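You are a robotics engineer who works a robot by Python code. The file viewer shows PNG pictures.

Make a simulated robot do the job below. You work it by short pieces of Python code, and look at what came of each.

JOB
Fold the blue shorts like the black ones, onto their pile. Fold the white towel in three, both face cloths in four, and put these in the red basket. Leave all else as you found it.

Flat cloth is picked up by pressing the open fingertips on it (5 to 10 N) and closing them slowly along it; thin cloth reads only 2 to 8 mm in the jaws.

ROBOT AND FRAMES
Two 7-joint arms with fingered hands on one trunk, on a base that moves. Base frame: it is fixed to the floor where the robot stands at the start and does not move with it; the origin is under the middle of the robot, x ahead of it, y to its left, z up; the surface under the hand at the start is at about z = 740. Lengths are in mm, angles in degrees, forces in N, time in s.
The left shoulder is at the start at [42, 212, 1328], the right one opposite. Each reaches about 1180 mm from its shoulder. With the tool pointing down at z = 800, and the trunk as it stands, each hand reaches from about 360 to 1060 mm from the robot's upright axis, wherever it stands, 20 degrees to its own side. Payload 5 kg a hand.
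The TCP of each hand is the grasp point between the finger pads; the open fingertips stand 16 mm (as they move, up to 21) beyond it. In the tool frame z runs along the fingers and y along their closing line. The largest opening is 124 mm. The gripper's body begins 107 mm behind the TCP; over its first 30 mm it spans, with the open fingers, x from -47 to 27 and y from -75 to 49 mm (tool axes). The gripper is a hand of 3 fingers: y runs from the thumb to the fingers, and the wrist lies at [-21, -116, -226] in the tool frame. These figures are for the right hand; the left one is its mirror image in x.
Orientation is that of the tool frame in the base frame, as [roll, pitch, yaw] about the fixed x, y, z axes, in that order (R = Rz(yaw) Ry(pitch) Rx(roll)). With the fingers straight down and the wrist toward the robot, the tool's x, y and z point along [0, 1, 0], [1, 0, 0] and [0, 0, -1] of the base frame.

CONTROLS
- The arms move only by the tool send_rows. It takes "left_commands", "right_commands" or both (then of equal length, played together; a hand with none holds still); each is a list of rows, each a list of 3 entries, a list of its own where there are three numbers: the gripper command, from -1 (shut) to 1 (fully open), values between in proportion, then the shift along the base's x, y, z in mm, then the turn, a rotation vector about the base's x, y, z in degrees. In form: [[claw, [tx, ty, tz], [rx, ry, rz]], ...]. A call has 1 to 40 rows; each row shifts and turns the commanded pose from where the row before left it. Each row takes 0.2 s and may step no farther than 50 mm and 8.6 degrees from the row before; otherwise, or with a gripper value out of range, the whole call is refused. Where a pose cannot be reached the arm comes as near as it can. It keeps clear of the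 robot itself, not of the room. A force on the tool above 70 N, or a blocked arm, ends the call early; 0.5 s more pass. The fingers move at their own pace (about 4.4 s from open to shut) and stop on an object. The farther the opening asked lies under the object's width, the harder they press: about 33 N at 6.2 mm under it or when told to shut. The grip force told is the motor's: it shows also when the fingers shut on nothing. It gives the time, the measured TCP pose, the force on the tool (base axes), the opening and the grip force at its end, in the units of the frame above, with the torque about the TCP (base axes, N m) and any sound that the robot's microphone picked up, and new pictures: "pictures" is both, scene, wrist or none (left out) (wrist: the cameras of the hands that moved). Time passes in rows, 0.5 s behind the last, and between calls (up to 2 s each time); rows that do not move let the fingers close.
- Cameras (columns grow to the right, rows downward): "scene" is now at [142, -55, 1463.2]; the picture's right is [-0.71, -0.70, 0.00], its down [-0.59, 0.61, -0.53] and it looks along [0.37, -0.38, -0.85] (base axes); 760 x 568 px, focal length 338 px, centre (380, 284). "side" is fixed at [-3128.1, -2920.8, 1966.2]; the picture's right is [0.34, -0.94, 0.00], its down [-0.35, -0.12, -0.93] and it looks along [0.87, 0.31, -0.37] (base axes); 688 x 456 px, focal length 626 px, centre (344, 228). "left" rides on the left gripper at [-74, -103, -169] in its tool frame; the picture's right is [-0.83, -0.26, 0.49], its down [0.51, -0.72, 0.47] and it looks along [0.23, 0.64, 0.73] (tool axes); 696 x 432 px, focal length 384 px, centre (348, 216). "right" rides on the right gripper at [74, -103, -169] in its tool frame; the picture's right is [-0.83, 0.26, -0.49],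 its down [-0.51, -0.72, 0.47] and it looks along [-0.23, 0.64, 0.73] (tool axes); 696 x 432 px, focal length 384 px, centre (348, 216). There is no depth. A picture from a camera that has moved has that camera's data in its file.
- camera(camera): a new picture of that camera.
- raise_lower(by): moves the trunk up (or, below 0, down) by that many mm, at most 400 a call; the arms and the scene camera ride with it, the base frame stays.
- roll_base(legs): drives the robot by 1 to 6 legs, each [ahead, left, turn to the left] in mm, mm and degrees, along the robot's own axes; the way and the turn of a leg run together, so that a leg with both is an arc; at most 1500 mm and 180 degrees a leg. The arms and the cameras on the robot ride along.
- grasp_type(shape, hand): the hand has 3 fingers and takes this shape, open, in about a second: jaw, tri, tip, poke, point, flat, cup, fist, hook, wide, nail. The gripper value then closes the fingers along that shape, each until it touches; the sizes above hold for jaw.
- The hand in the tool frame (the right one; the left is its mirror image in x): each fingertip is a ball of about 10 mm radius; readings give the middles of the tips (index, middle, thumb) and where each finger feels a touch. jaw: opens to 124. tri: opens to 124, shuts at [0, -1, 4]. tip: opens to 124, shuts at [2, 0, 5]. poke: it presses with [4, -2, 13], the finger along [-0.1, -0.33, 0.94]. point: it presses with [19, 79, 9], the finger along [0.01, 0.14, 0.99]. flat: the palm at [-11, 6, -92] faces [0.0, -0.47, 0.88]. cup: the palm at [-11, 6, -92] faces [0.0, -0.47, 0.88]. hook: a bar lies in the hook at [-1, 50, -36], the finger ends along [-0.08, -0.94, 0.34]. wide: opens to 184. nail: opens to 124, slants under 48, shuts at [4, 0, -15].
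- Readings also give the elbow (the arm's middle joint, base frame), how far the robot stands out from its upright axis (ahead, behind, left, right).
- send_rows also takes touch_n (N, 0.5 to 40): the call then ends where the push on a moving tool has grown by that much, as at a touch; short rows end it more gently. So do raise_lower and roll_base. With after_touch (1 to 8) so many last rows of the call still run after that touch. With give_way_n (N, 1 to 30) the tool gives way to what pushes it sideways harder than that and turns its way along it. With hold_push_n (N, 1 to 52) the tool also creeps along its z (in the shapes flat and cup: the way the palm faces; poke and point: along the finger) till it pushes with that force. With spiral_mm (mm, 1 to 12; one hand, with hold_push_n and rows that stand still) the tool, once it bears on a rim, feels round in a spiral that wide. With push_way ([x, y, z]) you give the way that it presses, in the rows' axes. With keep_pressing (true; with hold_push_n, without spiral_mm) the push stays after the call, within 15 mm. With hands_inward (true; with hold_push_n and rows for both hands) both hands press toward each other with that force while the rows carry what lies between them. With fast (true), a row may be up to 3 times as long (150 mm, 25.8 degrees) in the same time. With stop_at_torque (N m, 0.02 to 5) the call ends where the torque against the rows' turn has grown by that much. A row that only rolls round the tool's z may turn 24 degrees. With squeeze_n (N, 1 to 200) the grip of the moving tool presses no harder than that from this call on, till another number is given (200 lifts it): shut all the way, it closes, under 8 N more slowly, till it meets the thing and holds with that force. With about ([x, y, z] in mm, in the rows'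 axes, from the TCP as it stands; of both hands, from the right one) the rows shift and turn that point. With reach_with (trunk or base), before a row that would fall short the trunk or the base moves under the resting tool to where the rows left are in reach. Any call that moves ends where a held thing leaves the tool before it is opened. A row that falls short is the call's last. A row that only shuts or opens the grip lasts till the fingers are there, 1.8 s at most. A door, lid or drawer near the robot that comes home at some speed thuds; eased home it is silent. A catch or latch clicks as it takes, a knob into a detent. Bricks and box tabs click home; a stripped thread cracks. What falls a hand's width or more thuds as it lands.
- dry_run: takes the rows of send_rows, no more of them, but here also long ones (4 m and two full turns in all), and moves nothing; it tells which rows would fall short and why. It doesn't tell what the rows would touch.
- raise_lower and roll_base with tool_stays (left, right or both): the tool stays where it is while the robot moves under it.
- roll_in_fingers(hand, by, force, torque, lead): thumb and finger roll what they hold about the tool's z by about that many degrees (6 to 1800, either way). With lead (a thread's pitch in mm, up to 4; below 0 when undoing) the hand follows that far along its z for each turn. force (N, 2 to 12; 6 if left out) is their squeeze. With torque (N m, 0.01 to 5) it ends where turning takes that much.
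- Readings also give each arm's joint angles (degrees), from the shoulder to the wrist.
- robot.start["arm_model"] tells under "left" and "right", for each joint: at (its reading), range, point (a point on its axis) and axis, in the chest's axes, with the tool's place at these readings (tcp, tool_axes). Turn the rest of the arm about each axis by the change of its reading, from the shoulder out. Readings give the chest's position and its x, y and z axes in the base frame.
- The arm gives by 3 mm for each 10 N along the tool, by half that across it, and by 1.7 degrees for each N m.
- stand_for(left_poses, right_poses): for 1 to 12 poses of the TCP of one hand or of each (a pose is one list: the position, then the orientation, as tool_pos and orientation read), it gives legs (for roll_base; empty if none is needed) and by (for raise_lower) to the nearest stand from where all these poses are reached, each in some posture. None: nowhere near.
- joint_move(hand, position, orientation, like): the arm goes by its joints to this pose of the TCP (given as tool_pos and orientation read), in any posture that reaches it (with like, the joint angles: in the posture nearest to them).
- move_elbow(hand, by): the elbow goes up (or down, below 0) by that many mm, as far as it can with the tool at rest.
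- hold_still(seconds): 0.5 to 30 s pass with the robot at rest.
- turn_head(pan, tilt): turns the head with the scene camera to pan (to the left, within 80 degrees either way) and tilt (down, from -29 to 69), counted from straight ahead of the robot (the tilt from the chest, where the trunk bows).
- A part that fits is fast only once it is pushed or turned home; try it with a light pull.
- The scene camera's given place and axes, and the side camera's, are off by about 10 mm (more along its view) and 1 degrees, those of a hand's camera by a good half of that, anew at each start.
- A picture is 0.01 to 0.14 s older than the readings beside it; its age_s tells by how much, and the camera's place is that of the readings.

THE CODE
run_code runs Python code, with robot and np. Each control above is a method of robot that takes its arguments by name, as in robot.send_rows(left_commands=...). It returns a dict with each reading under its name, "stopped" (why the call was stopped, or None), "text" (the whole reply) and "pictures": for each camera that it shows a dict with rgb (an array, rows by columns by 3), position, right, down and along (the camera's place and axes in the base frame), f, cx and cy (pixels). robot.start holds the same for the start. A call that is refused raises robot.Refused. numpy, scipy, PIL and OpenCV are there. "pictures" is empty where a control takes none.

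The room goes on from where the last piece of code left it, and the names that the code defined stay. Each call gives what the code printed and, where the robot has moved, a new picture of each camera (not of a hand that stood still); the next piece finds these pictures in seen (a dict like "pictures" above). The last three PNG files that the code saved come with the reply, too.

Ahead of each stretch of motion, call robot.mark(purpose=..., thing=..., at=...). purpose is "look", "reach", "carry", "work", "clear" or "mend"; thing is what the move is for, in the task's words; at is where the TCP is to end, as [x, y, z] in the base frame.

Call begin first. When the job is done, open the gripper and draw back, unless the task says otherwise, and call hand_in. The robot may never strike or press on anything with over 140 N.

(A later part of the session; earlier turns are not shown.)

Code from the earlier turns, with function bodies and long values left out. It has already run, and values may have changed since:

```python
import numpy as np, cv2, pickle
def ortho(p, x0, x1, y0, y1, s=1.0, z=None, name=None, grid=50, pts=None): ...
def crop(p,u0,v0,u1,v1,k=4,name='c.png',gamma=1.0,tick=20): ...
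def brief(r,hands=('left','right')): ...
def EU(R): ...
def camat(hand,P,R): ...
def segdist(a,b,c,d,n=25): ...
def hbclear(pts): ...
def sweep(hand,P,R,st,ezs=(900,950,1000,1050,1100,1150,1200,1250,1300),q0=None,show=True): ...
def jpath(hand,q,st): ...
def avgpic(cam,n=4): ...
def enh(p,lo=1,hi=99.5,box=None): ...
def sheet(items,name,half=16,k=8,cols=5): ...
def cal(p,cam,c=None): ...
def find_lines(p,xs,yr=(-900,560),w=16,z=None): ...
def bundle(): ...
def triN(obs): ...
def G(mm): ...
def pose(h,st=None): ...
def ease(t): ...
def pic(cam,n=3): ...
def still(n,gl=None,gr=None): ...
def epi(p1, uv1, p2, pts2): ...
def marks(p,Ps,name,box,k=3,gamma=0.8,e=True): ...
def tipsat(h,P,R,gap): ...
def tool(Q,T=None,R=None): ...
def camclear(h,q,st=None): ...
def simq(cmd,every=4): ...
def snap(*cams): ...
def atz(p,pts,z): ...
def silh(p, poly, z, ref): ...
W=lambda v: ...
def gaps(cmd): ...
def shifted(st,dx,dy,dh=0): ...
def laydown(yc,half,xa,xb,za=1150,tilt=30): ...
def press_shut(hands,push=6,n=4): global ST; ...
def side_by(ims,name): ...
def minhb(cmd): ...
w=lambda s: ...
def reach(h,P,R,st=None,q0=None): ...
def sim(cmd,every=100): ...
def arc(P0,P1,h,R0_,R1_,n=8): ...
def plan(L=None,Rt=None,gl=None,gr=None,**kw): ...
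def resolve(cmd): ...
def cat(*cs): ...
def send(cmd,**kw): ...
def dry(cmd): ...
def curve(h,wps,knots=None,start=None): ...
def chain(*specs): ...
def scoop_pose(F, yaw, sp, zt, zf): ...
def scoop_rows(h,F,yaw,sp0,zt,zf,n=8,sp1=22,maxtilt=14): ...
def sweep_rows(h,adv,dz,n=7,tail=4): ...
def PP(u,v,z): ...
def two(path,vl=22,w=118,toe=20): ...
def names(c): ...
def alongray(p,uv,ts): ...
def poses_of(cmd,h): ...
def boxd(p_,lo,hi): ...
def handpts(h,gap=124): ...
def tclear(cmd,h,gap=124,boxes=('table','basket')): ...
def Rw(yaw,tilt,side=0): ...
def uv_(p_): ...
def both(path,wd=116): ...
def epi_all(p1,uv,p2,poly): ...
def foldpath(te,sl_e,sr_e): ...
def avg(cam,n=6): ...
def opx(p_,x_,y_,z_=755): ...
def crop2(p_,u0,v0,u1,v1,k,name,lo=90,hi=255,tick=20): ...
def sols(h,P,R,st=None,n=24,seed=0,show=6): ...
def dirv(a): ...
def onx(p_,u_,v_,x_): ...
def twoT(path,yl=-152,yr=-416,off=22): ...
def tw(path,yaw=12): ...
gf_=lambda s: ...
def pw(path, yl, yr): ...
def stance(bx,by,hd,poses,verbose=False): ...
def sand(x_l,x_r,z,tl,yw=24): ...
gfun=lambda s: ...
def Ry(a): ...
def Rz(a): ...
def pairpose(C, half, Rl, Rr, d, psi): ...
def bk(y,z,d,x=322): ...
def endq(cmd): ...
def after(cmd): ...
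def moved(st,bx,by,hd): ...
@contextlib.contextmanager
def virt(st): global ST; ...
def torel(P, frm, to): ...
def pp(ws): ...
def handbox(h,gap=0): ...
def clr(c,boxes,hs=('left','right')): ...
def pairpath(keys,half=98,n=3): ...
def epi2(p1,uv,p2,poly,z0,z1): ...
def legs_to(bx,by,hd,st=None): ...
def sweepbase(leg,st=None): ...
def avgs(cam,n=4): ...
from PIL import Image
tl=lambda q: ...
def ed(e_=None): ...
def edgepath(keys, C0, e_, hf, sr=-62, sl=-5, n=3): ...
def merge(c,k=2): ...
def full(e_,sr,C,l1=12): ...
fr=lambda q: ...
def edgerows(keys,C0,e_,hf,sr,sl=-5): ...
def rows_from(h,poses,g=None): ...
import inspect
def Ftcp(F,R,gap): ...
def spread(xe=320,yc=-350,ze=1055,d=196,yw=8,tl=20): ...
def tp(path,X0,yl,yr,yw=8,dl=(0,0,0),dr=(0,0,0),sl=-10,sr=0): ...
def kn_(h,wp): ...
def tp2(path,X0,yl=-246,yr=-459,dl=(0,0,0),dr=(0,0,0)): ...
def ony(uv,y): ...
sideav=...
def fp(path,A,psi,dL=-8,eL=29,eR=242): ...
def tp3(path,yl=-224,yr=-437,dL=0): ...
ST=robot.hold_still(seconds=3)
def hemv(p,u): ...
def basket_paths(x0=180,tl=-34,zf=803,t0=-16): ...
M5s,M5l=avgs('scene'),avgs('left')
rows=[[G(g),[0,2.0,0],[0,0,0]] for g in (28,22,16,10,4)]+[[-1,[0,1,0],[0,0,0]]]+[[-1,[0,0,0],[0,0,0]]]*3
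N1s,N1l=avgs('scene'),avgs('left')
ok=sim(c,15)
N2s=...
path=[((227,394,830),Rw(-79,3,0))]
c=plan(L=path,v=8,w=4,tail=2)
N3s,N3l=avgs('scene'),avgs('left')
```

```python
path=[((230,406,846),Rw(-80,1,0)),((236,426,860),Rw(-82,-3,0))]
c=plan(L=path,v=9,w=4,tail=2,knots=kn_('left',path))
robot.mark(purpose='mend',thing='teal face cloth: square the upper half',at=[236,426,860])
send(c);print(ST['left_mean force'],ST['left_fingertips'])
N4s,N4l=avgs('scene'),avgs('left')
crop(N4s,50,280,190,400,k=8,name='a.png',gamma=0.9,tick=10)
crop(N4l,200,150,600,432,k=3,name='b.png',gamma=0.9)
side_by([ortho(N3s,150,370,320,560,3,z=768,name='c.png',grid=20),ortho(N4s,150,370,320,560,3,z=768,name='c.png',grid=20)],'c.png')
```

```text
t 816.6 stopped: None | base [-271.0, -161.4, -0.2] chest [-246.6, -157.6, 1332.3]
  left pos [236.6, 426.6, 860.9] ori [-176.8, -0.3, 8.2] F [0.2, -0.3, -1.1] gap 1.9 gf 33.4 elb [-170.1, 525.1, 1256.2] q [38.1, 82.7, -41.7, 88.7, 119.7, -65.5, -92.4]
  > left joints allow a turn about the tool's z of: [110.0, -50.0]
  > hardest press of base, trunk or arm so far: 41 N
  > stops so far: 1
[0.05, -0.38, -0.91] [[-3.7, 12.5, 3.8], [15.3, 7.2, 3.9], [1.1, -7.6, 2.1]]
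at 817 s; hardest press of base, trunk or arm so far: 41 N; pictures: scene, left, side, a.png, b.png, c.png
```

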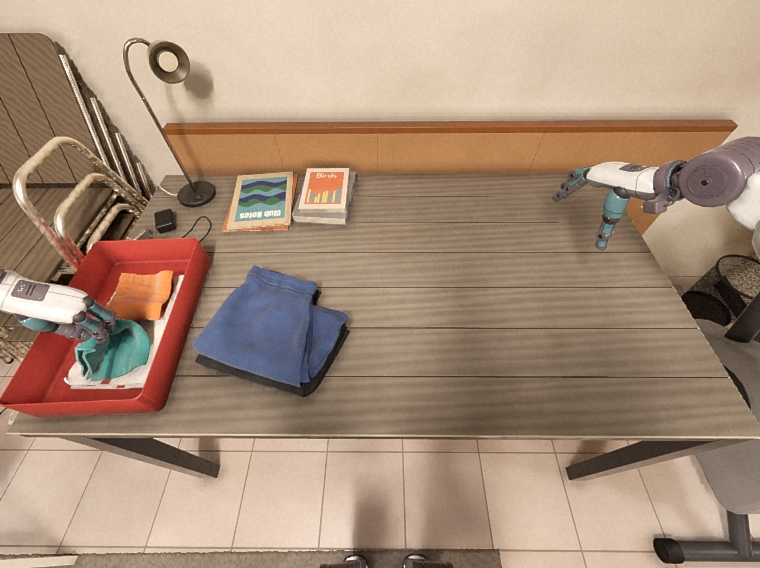

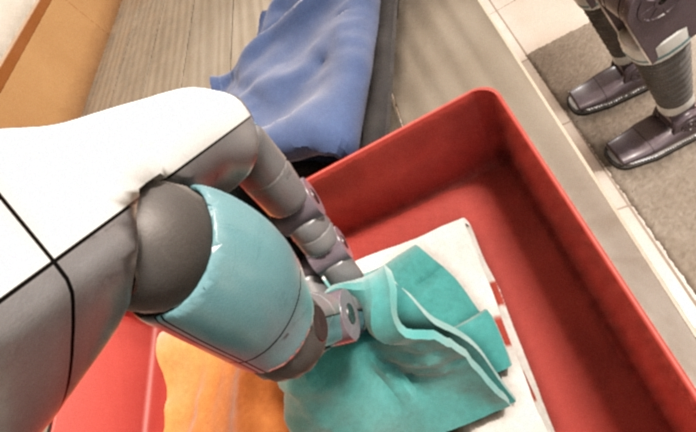

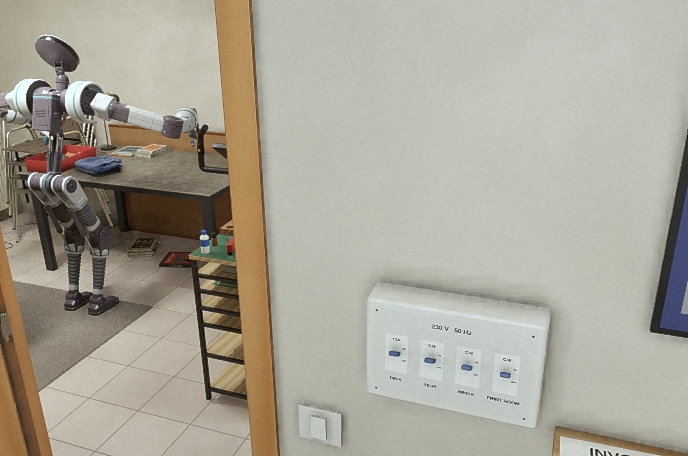

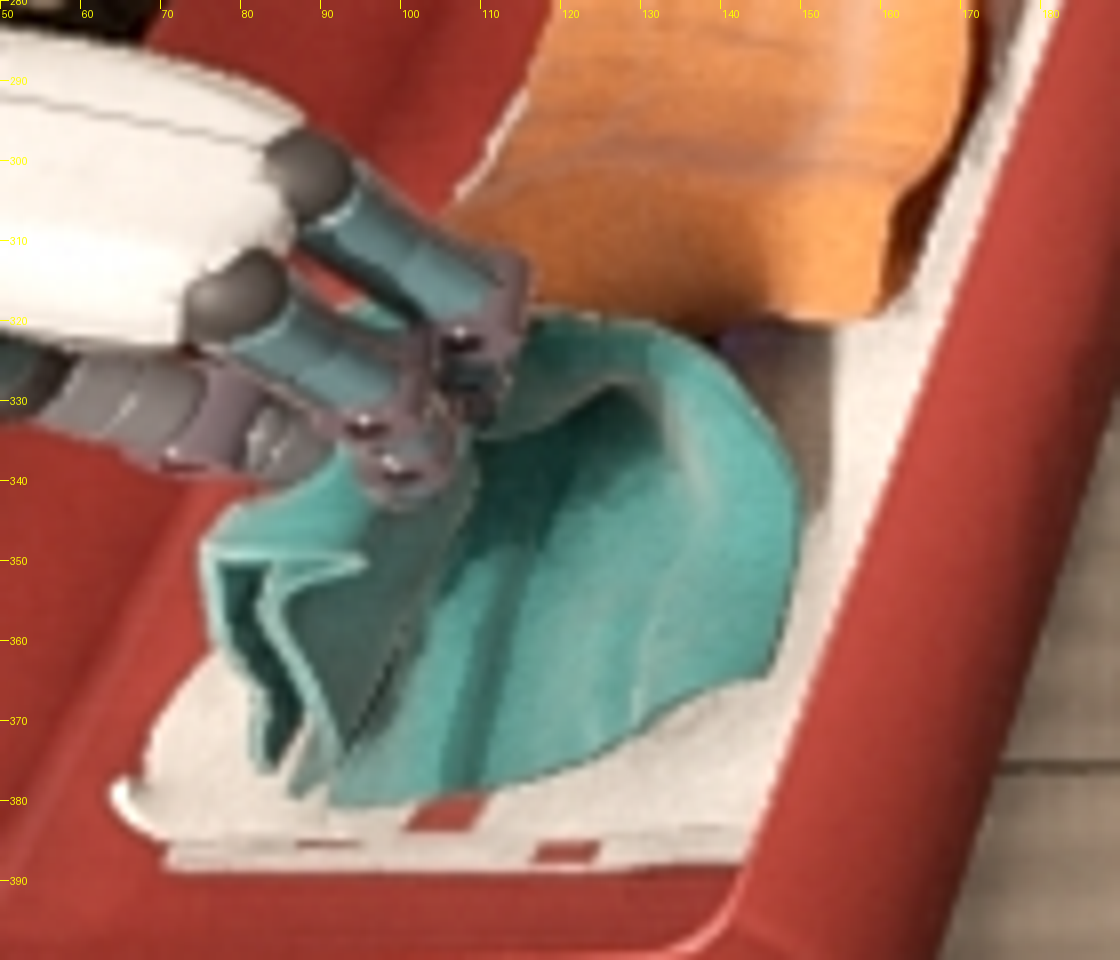

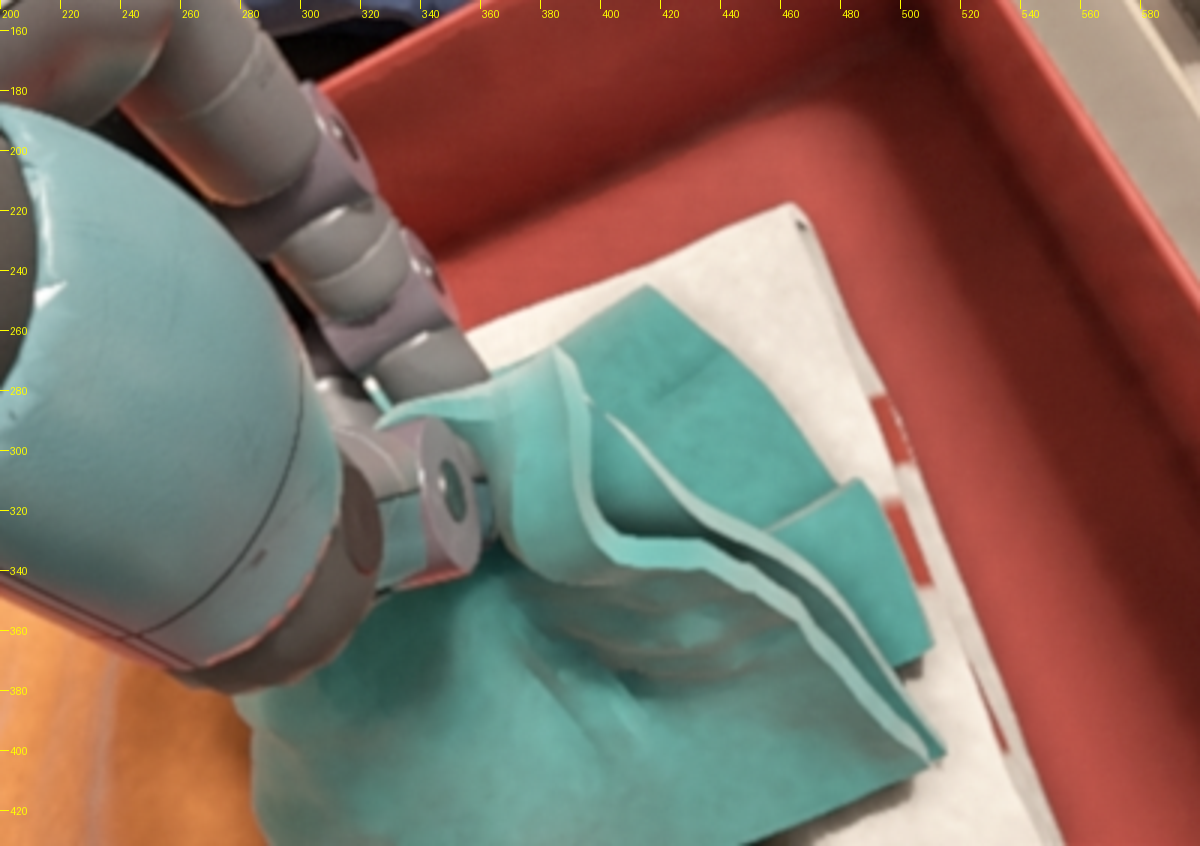

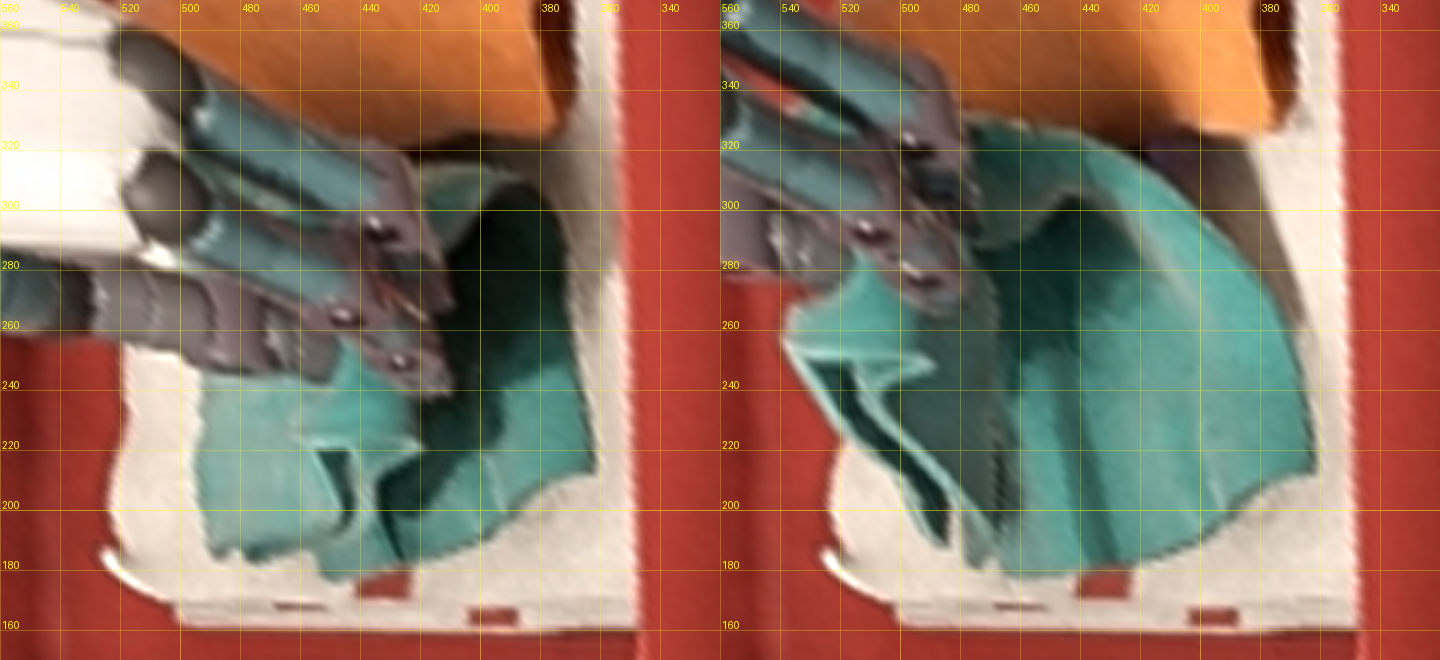

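```python
path=[((230,415,842),Rw(-81,1,0)),((227,404,820),Rw(-81,5,0)),((226,398,800),Rw(-81,8,0)),((226,397,787),Rw(-81,9,0))]
c=plan(L=path,v=10,w=4,tail=2,knots=kn_('left',path))
ok=sim(c,15);clr(c,['wallN2','wallL','wallR2'],hs=('left',))
if ok:
    robot.mark(purpose='mend',thing='teal face cloth: square the upper half',at=[226,397,787])
    send(c);print(ST['left_mean force'],ST['left_fingertips'])
    N5s,N5l=avgs('scene'),avgs('left')
    crop(N5s,50,280,190,400,k=8,name='a.png',gamma=0.9,tick=10)
    crop(N5l,200,150,600,432,k=3,name='b.png',gamma=0.9)
    side_by([ortho(N4s,150,370,320,560,3,z=768,name='c.png',grid=20),ortho(N5s,150,370,320,560,3,z=768,name='c.png',grid=20)],'c.png')
```

```text
left 13 [226. 397. 787.] [  33.   77.  -42.   81.  132.  -65. -105.] elb [-164.  514. 1203.]
  rows 14 {'err': 0, 'hb': 188, 'arms': 663, 'cam': 45, 'low': 196}
  left [88, 85, 80, 74, 68, 61, 56, 51, 48, 47, 46, 46, 46, 46] (46, 'wallR2', (-9, 36, -45))
t 819.6 stopped: None | base [-271.0, -161.4, -0.2] chest [-247.0, -157.8, 1332.8]
  left pos [226.1, 396.4, 787.0] ori [171.3, 0.2, 8.8] F [0.7, 0.3, 1.9] gap 1.5 gf 33.2 elb [-161.9, 514.1, 1204.9] q [34.0, 76.7, -43.6, 80.8, 131.9, -64.7, -105.2]
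  > left joints allow a turn about the tool's z of: [100.0, -60.0]
  > hardest press of base, trunk or arm so far: 41 N
  > stops so far: 1
[0.74, 0.27, 1.74] [[-9.3, 11.7, 4.3], [15.6, 8.0, 3.7], [-0.6, -7.4, 1.5]]
at 820 s; hardest press of base, trunk or arm so far: 41 N; pictures: scene, left, side, a.png, b.png, c.png
```

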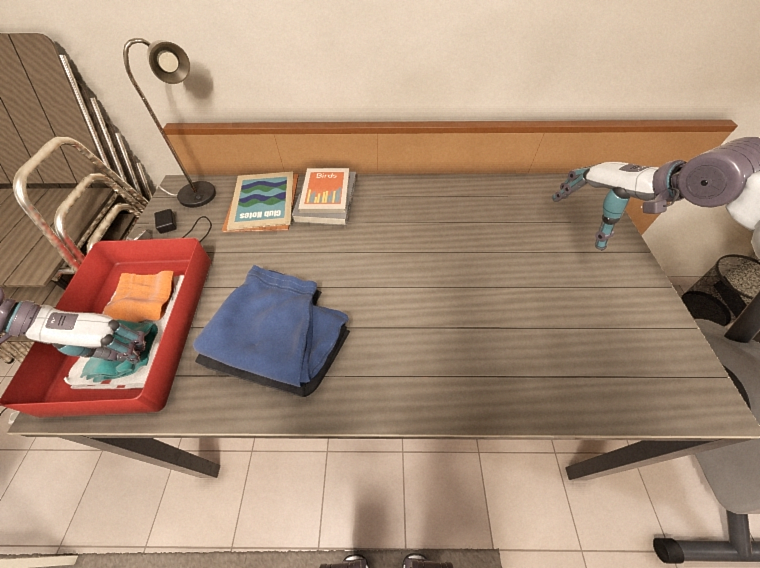

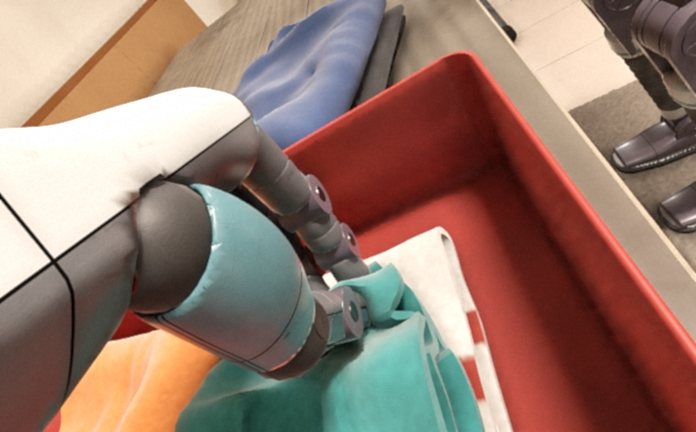

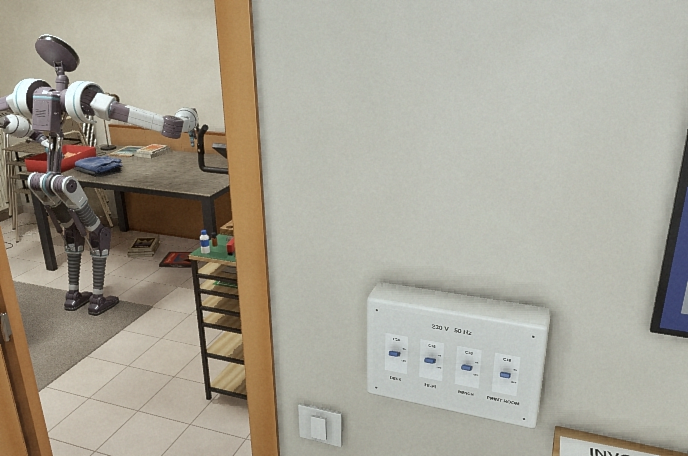

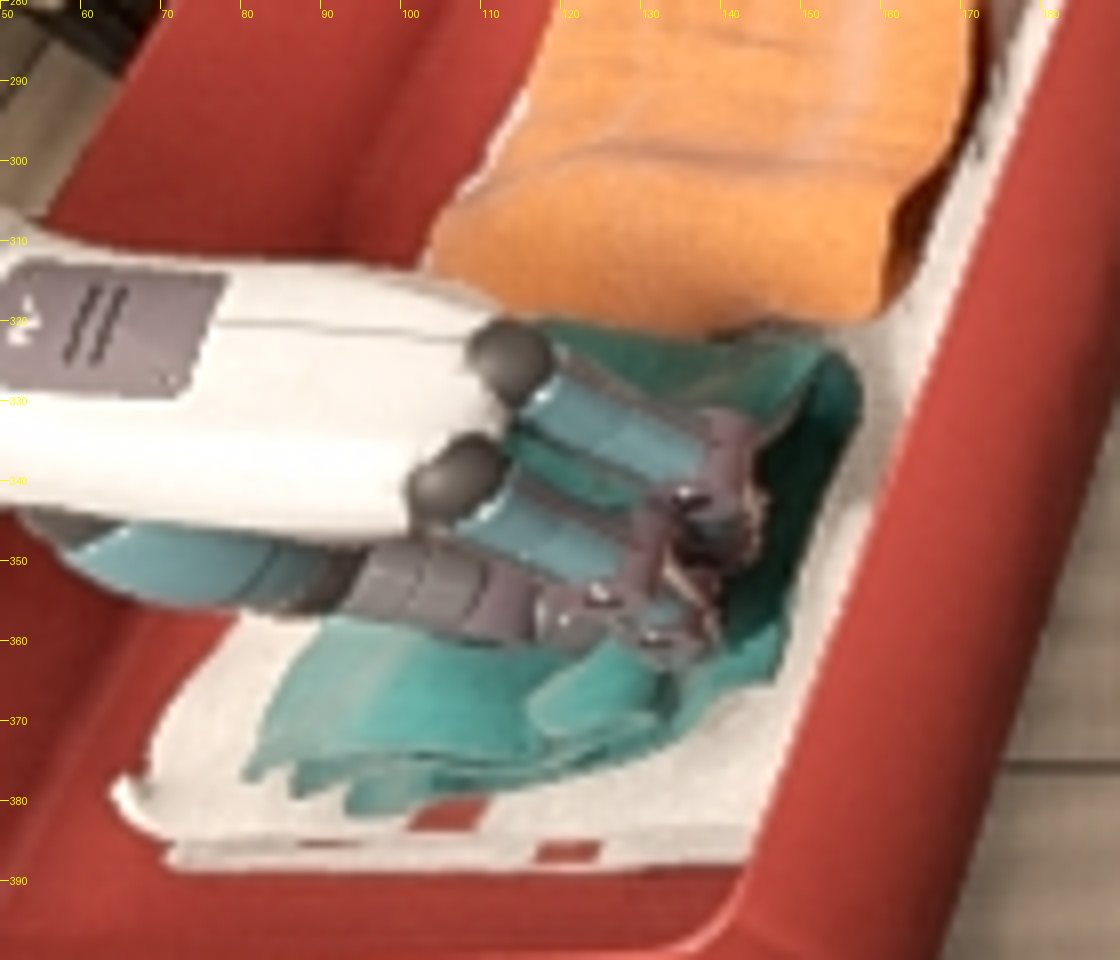

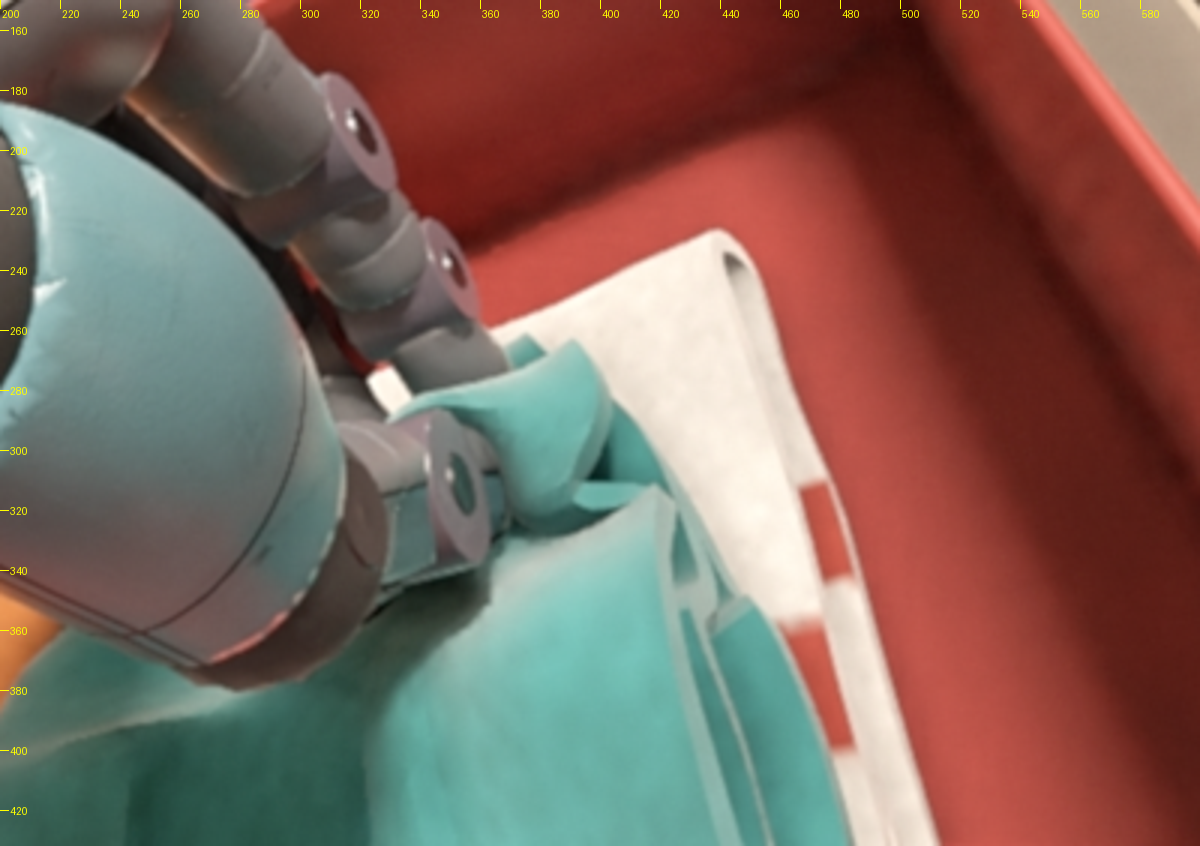

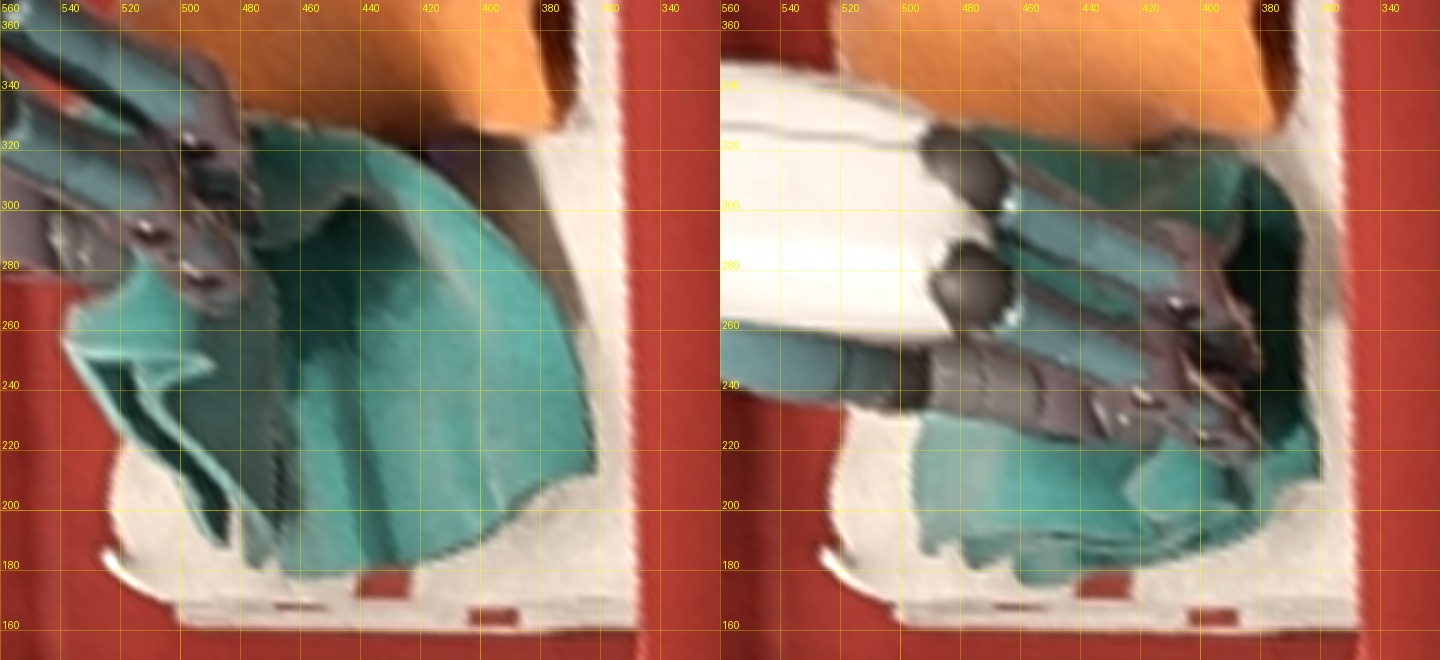

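```python
P,R=pose('left');ty=np.array([np.sin(np.radians(9)),-np.cos(np.radians(9)),0])
gs=[8,14,20,26,32,38,42,42];poses=[];
for i,g in enumerate(gs):
    f=min(1,max(0,(g-4)/38))
    poses.append((np.array([226,397,787.])+ty*18*f+[0,0,7.5*f],Rw(-81,9+4*f,0)))
c1=rows_from('left',poses)
for r_,g in zip(c1['left_commands'],gs): r_[0]=G(g)
c=chain(c1,dict(L=[((229,380,815),Rw(-81,13,0)),((235,392,865),Rw(-78,6,0)),((250,400,915),Rw(-66,-6,0))],gl=G(44),v=18,w=5))
ok=sim(c,15);clr(c,['wallN2','wallL','wallR2'],hs=('left',))
if ok:
    robot.mark(purpose='clear',thing='teal face cloth: let go',at=[250,400,915])
    send(c)
    N6s,N6l=avgs('scene'),avgs('left')
    crop(N6s,50,260,200,400,k=7,name='a.png',gamma=1.1,tick=10)
    crop(N6l,200,150,600,432,k=3,name='b.png',gamma=0.9)
    side_by([ortho(N6s,150,370,320,560,3,z=775,name='c.png',grid=20),ortho(N6l,150,370,320,560,3,z=775,name='c.png',grid=20)],'c.png')
```

```text
left 14 [237. 394. 874.] [ 36.  85. -42.  91. 130. -60. -93.] elb [-178.  528. 1270.]
   left 21 [250. 400. 915.] [ 39.  88. -41.  98. 116. -56. -70.] elb [-184.  531. 1298.]
  rows 22 {'err': 0, 'hb': 188, 'arms': 663, 'cam': 51, 'low': 192}
  left [42, 38, 34, 30, 26, 22, 20, 20, 20, 23, 28, 31, 36, 44, 50, 57, 64, 70, 75, 78, 79, 79] (20, 'wallR2', (-9, 50, -45))
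t 824.3 stopped: None | base [-271.0, -161.4, -0.2] chest [-246.8, -157.6, 1332.8]
  left pos [250.1, 400.5, 914.3] ori [-174.4, -0.1, 23.9] F [0.0, -0.2, -0.7] gap 45.1 gf 0.0 elb [-184.8, 531.0, 1298.0] q [37.0, 87.9, -39.1, 97.8, 116.5, -56.2, -70.6]
  > left joints allow a turn about the tool's z of: [130.0, -40.0]
  > hardest press of base, trunk or arm so far: 41 N
  > stops so far: 1
at 824 s; hardest press of base, trunk or arm so far: 41 N; pictures: scene, left, side, a.png, b.png, c.png
```

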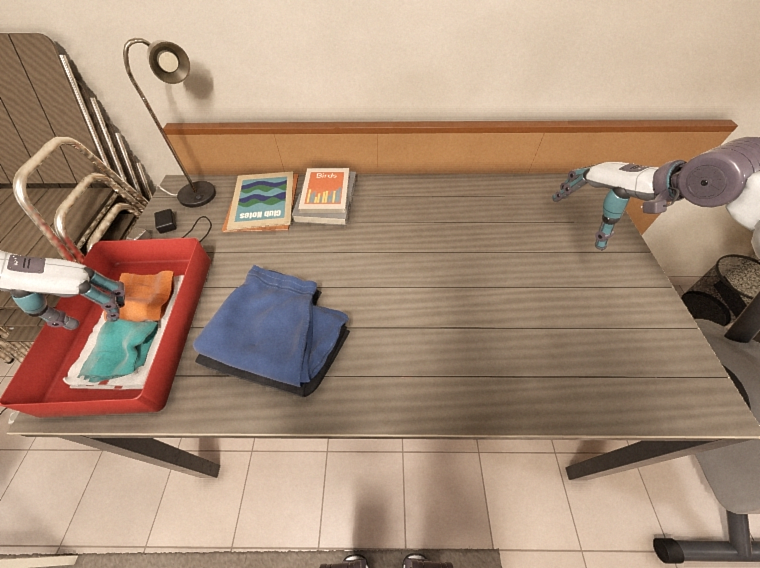

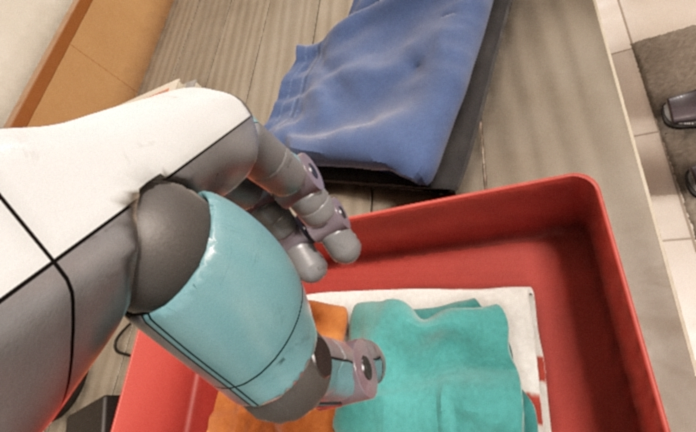

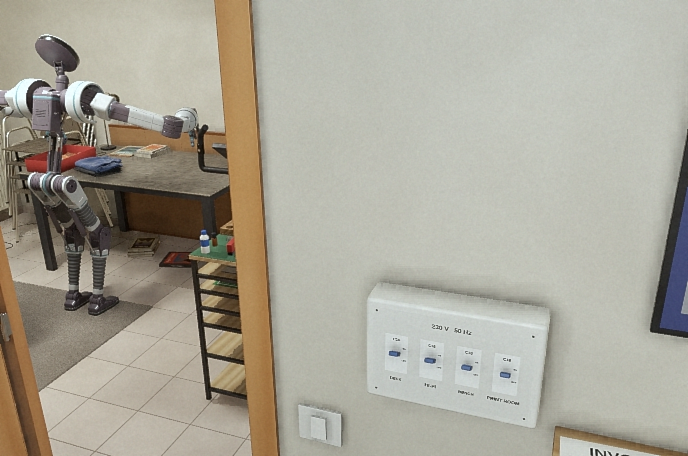

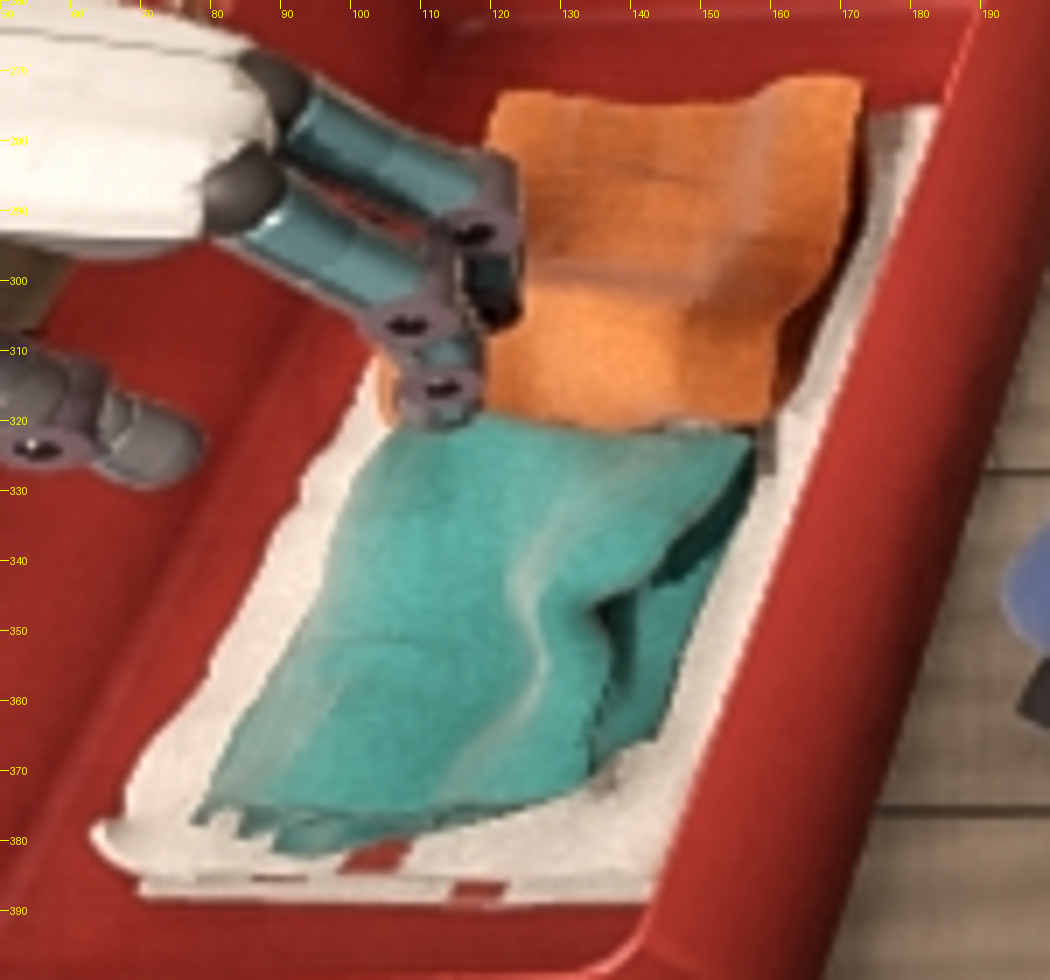

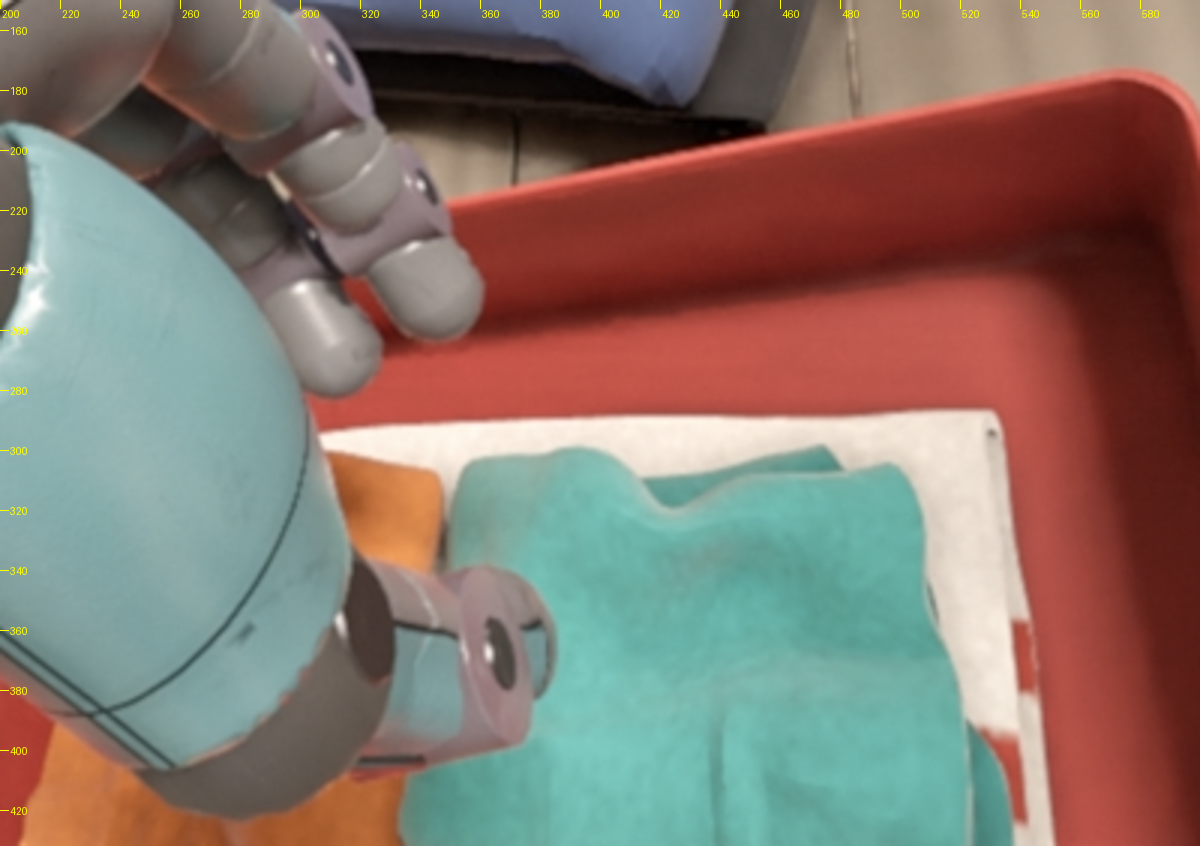

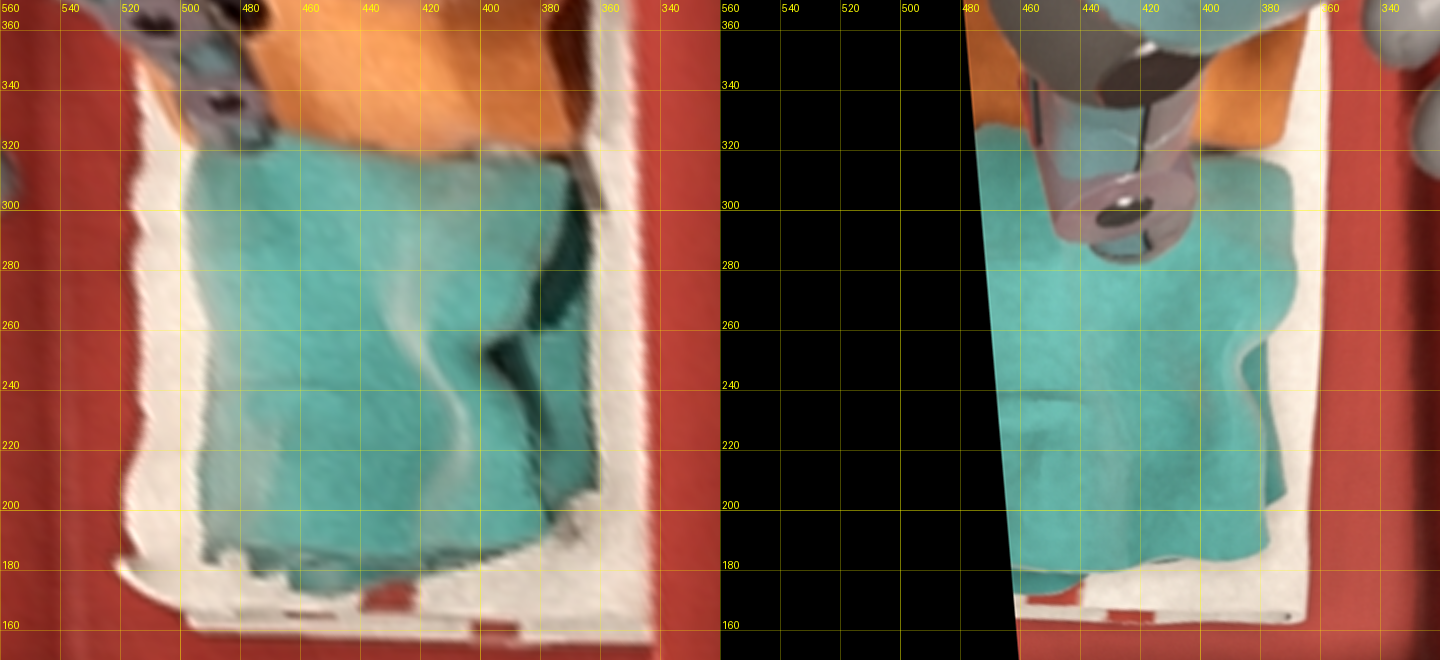

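```python
Z=avgs('scene',8) if 'n' in inspect.signature(avgs).parameters else avgs('scene')
crop(Z,140,262,195,330,k=14,name='a.png',gamma=0.7,tick=10)
crop(Z,185,250,365,405,k=6,name='b.png',gamma=0.75,tick=20)
crop(M5l,80,0,330,130,k=5,name='c.png',gamma=1.4)
```

```text
at 824 s; hardest press of base, trunk or arm so far: 41 N; pictures: a.png, b.png, c.png
```

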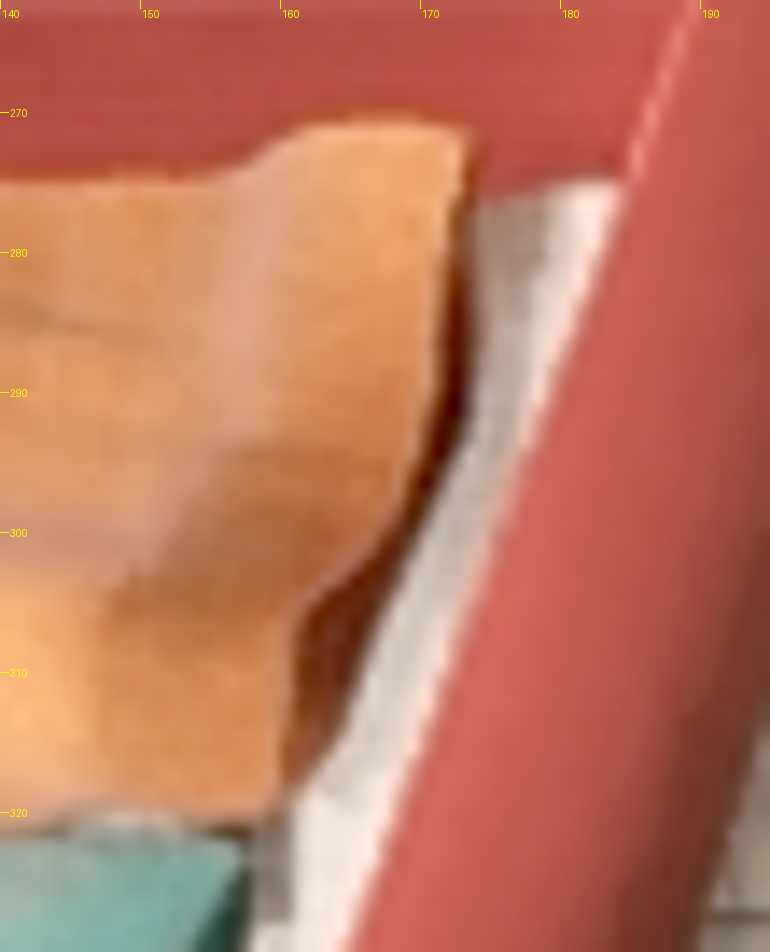

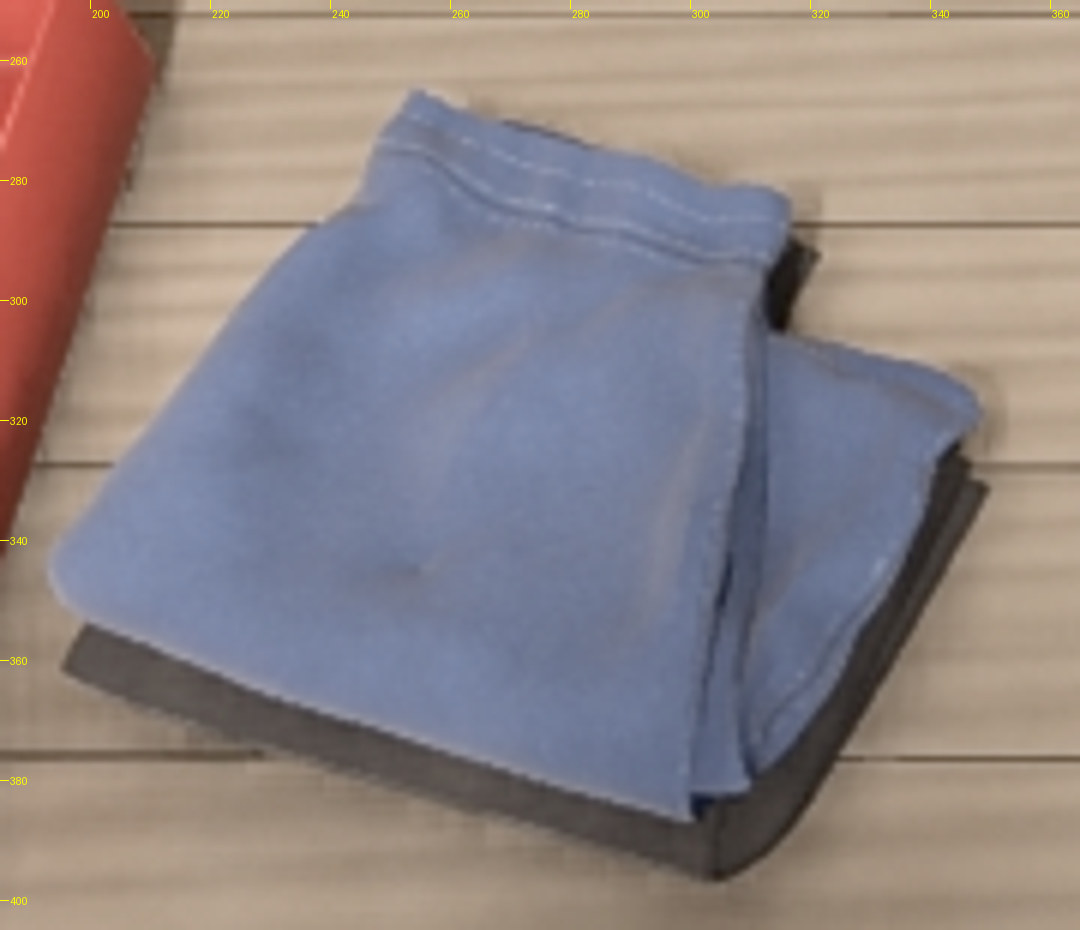

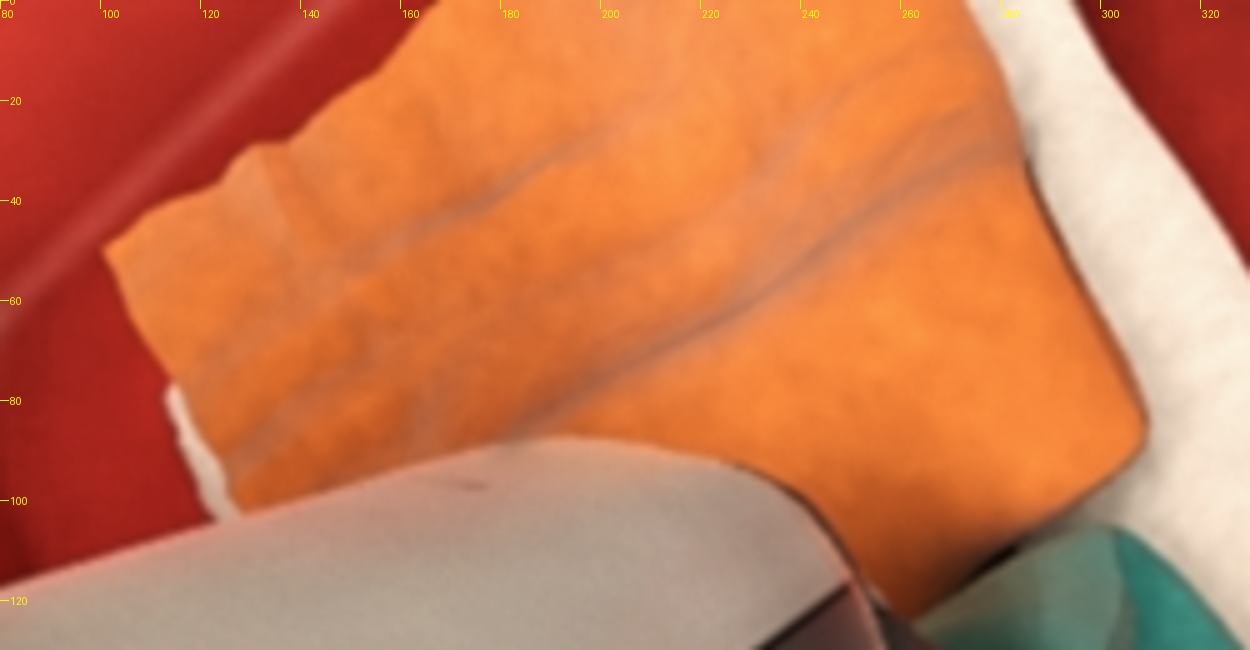

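```python
path=[((262,415,990),Rw(-52,-12,0)),((275,430,1070),Rw(-35,-16,0))]
c=plan(L=path,gl=1.0,v=22,w=5,knots=kn_('left',path),tail=3)
ok=sim(c,3)
if ok:
    robot.mark(purpose='clear',thing='hands clear of the basket',at=[275,430,1070])
    send(c);brief(ST,('right',))
    F0s,F0l=avgs('scene'),avgs('left')
    crop(F0s,0,225,230,425,k=5,name='a.png',gamma=1.1)
    side_by([ortho(F0s,100,560,280,600,2,z=775,name='b.png',grid=20),ortho(F0l,100,560,280,600,2,z=775,name='b.png',grid=20)],'b.png')
    s0=robot.start['pictures'];print(list(s0))
    a=s0['side']['rgb'];b=sideav()['rgb']
    side_by([Image.fromarray(a[:420,:260]).resize((650,1050)),Image.fromarray(b[:420,:260]).resize((650,1050))],'c.png')
```

```text
left 2 [256. 408. 951.] [ 39.  90. -37. 100. 112. -57. -59.] elb [-189.  532. 1316.]
   left 5 [ 266.  419. 1014.] [ 42.  91. -34. 102. 105. -62. -40.] elb [-194.  533. 1332.]
   left 8 [ 274.  429. 1066.] [ 45.  91. -30. 102. 100. -68. -26.] elb [-193.  533. 1334.]
   left 11 [ 275.  430. 1070.] [ 45.  91. -29. 102.  99. -69. -25.] elb [-192.  533. 1333.]
   left 12 [ 275.  430. 1070.] [ 45.  91. -29. 102.  99. -69. -25.] elb [-192.  533. 1333.]
  rows 13 {'err': 0, 'hb': 188, 'arms': 672, 'cam': 52, 'low': 349}
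t 827.1 stopped: None | base [-271.0, -161.4, -0.2] chest [-246.9, -157.6, 1332.8]
  left pos [274.6, 429.9, 1070.1] ori [-163.6, -0.1, 55.3] F [0.0, -0.2, -0.6] gap 116.9 gf 0.0 elb [-191.9, 532.0, 1332.0] q [44.6, 90.9, -28.5, 102.4, 98.6, -69.3, -24.2]
  > left joints allow a turn about the tool's z of: [80.0, -100.0]
  > hardest press of base, trunk or arm so far: 41 N
  > stops so far: 1
t 827.1 stopped: None | base [-271.0, -161.4, -0.2] chest [-246.9, -157.6, 1332.8]
  right pos [449.9, -589.8, 960.0] ori [172.0, 0.0, 110.2] F [-0.1, 0.0, 0.1] gap 121.0 gf 0.0 elb [-96.9, -808.0, 1184.0] q [52.8, 69.0, -41.3, 101.0, 68.7, -44.3, 5.4]
  > left joints allow a turn about the tool's z of: [80.0, -100.0]
  > hardest press of base, trunk or arm so far: 41 N
  > stops so far: 1
['scene', 'right', 'left', 'side']
at 831 s; hardest press of base, trunk or arm so far: 41 N; pictures: scene, left, side, a.png, b.png, c.png
```

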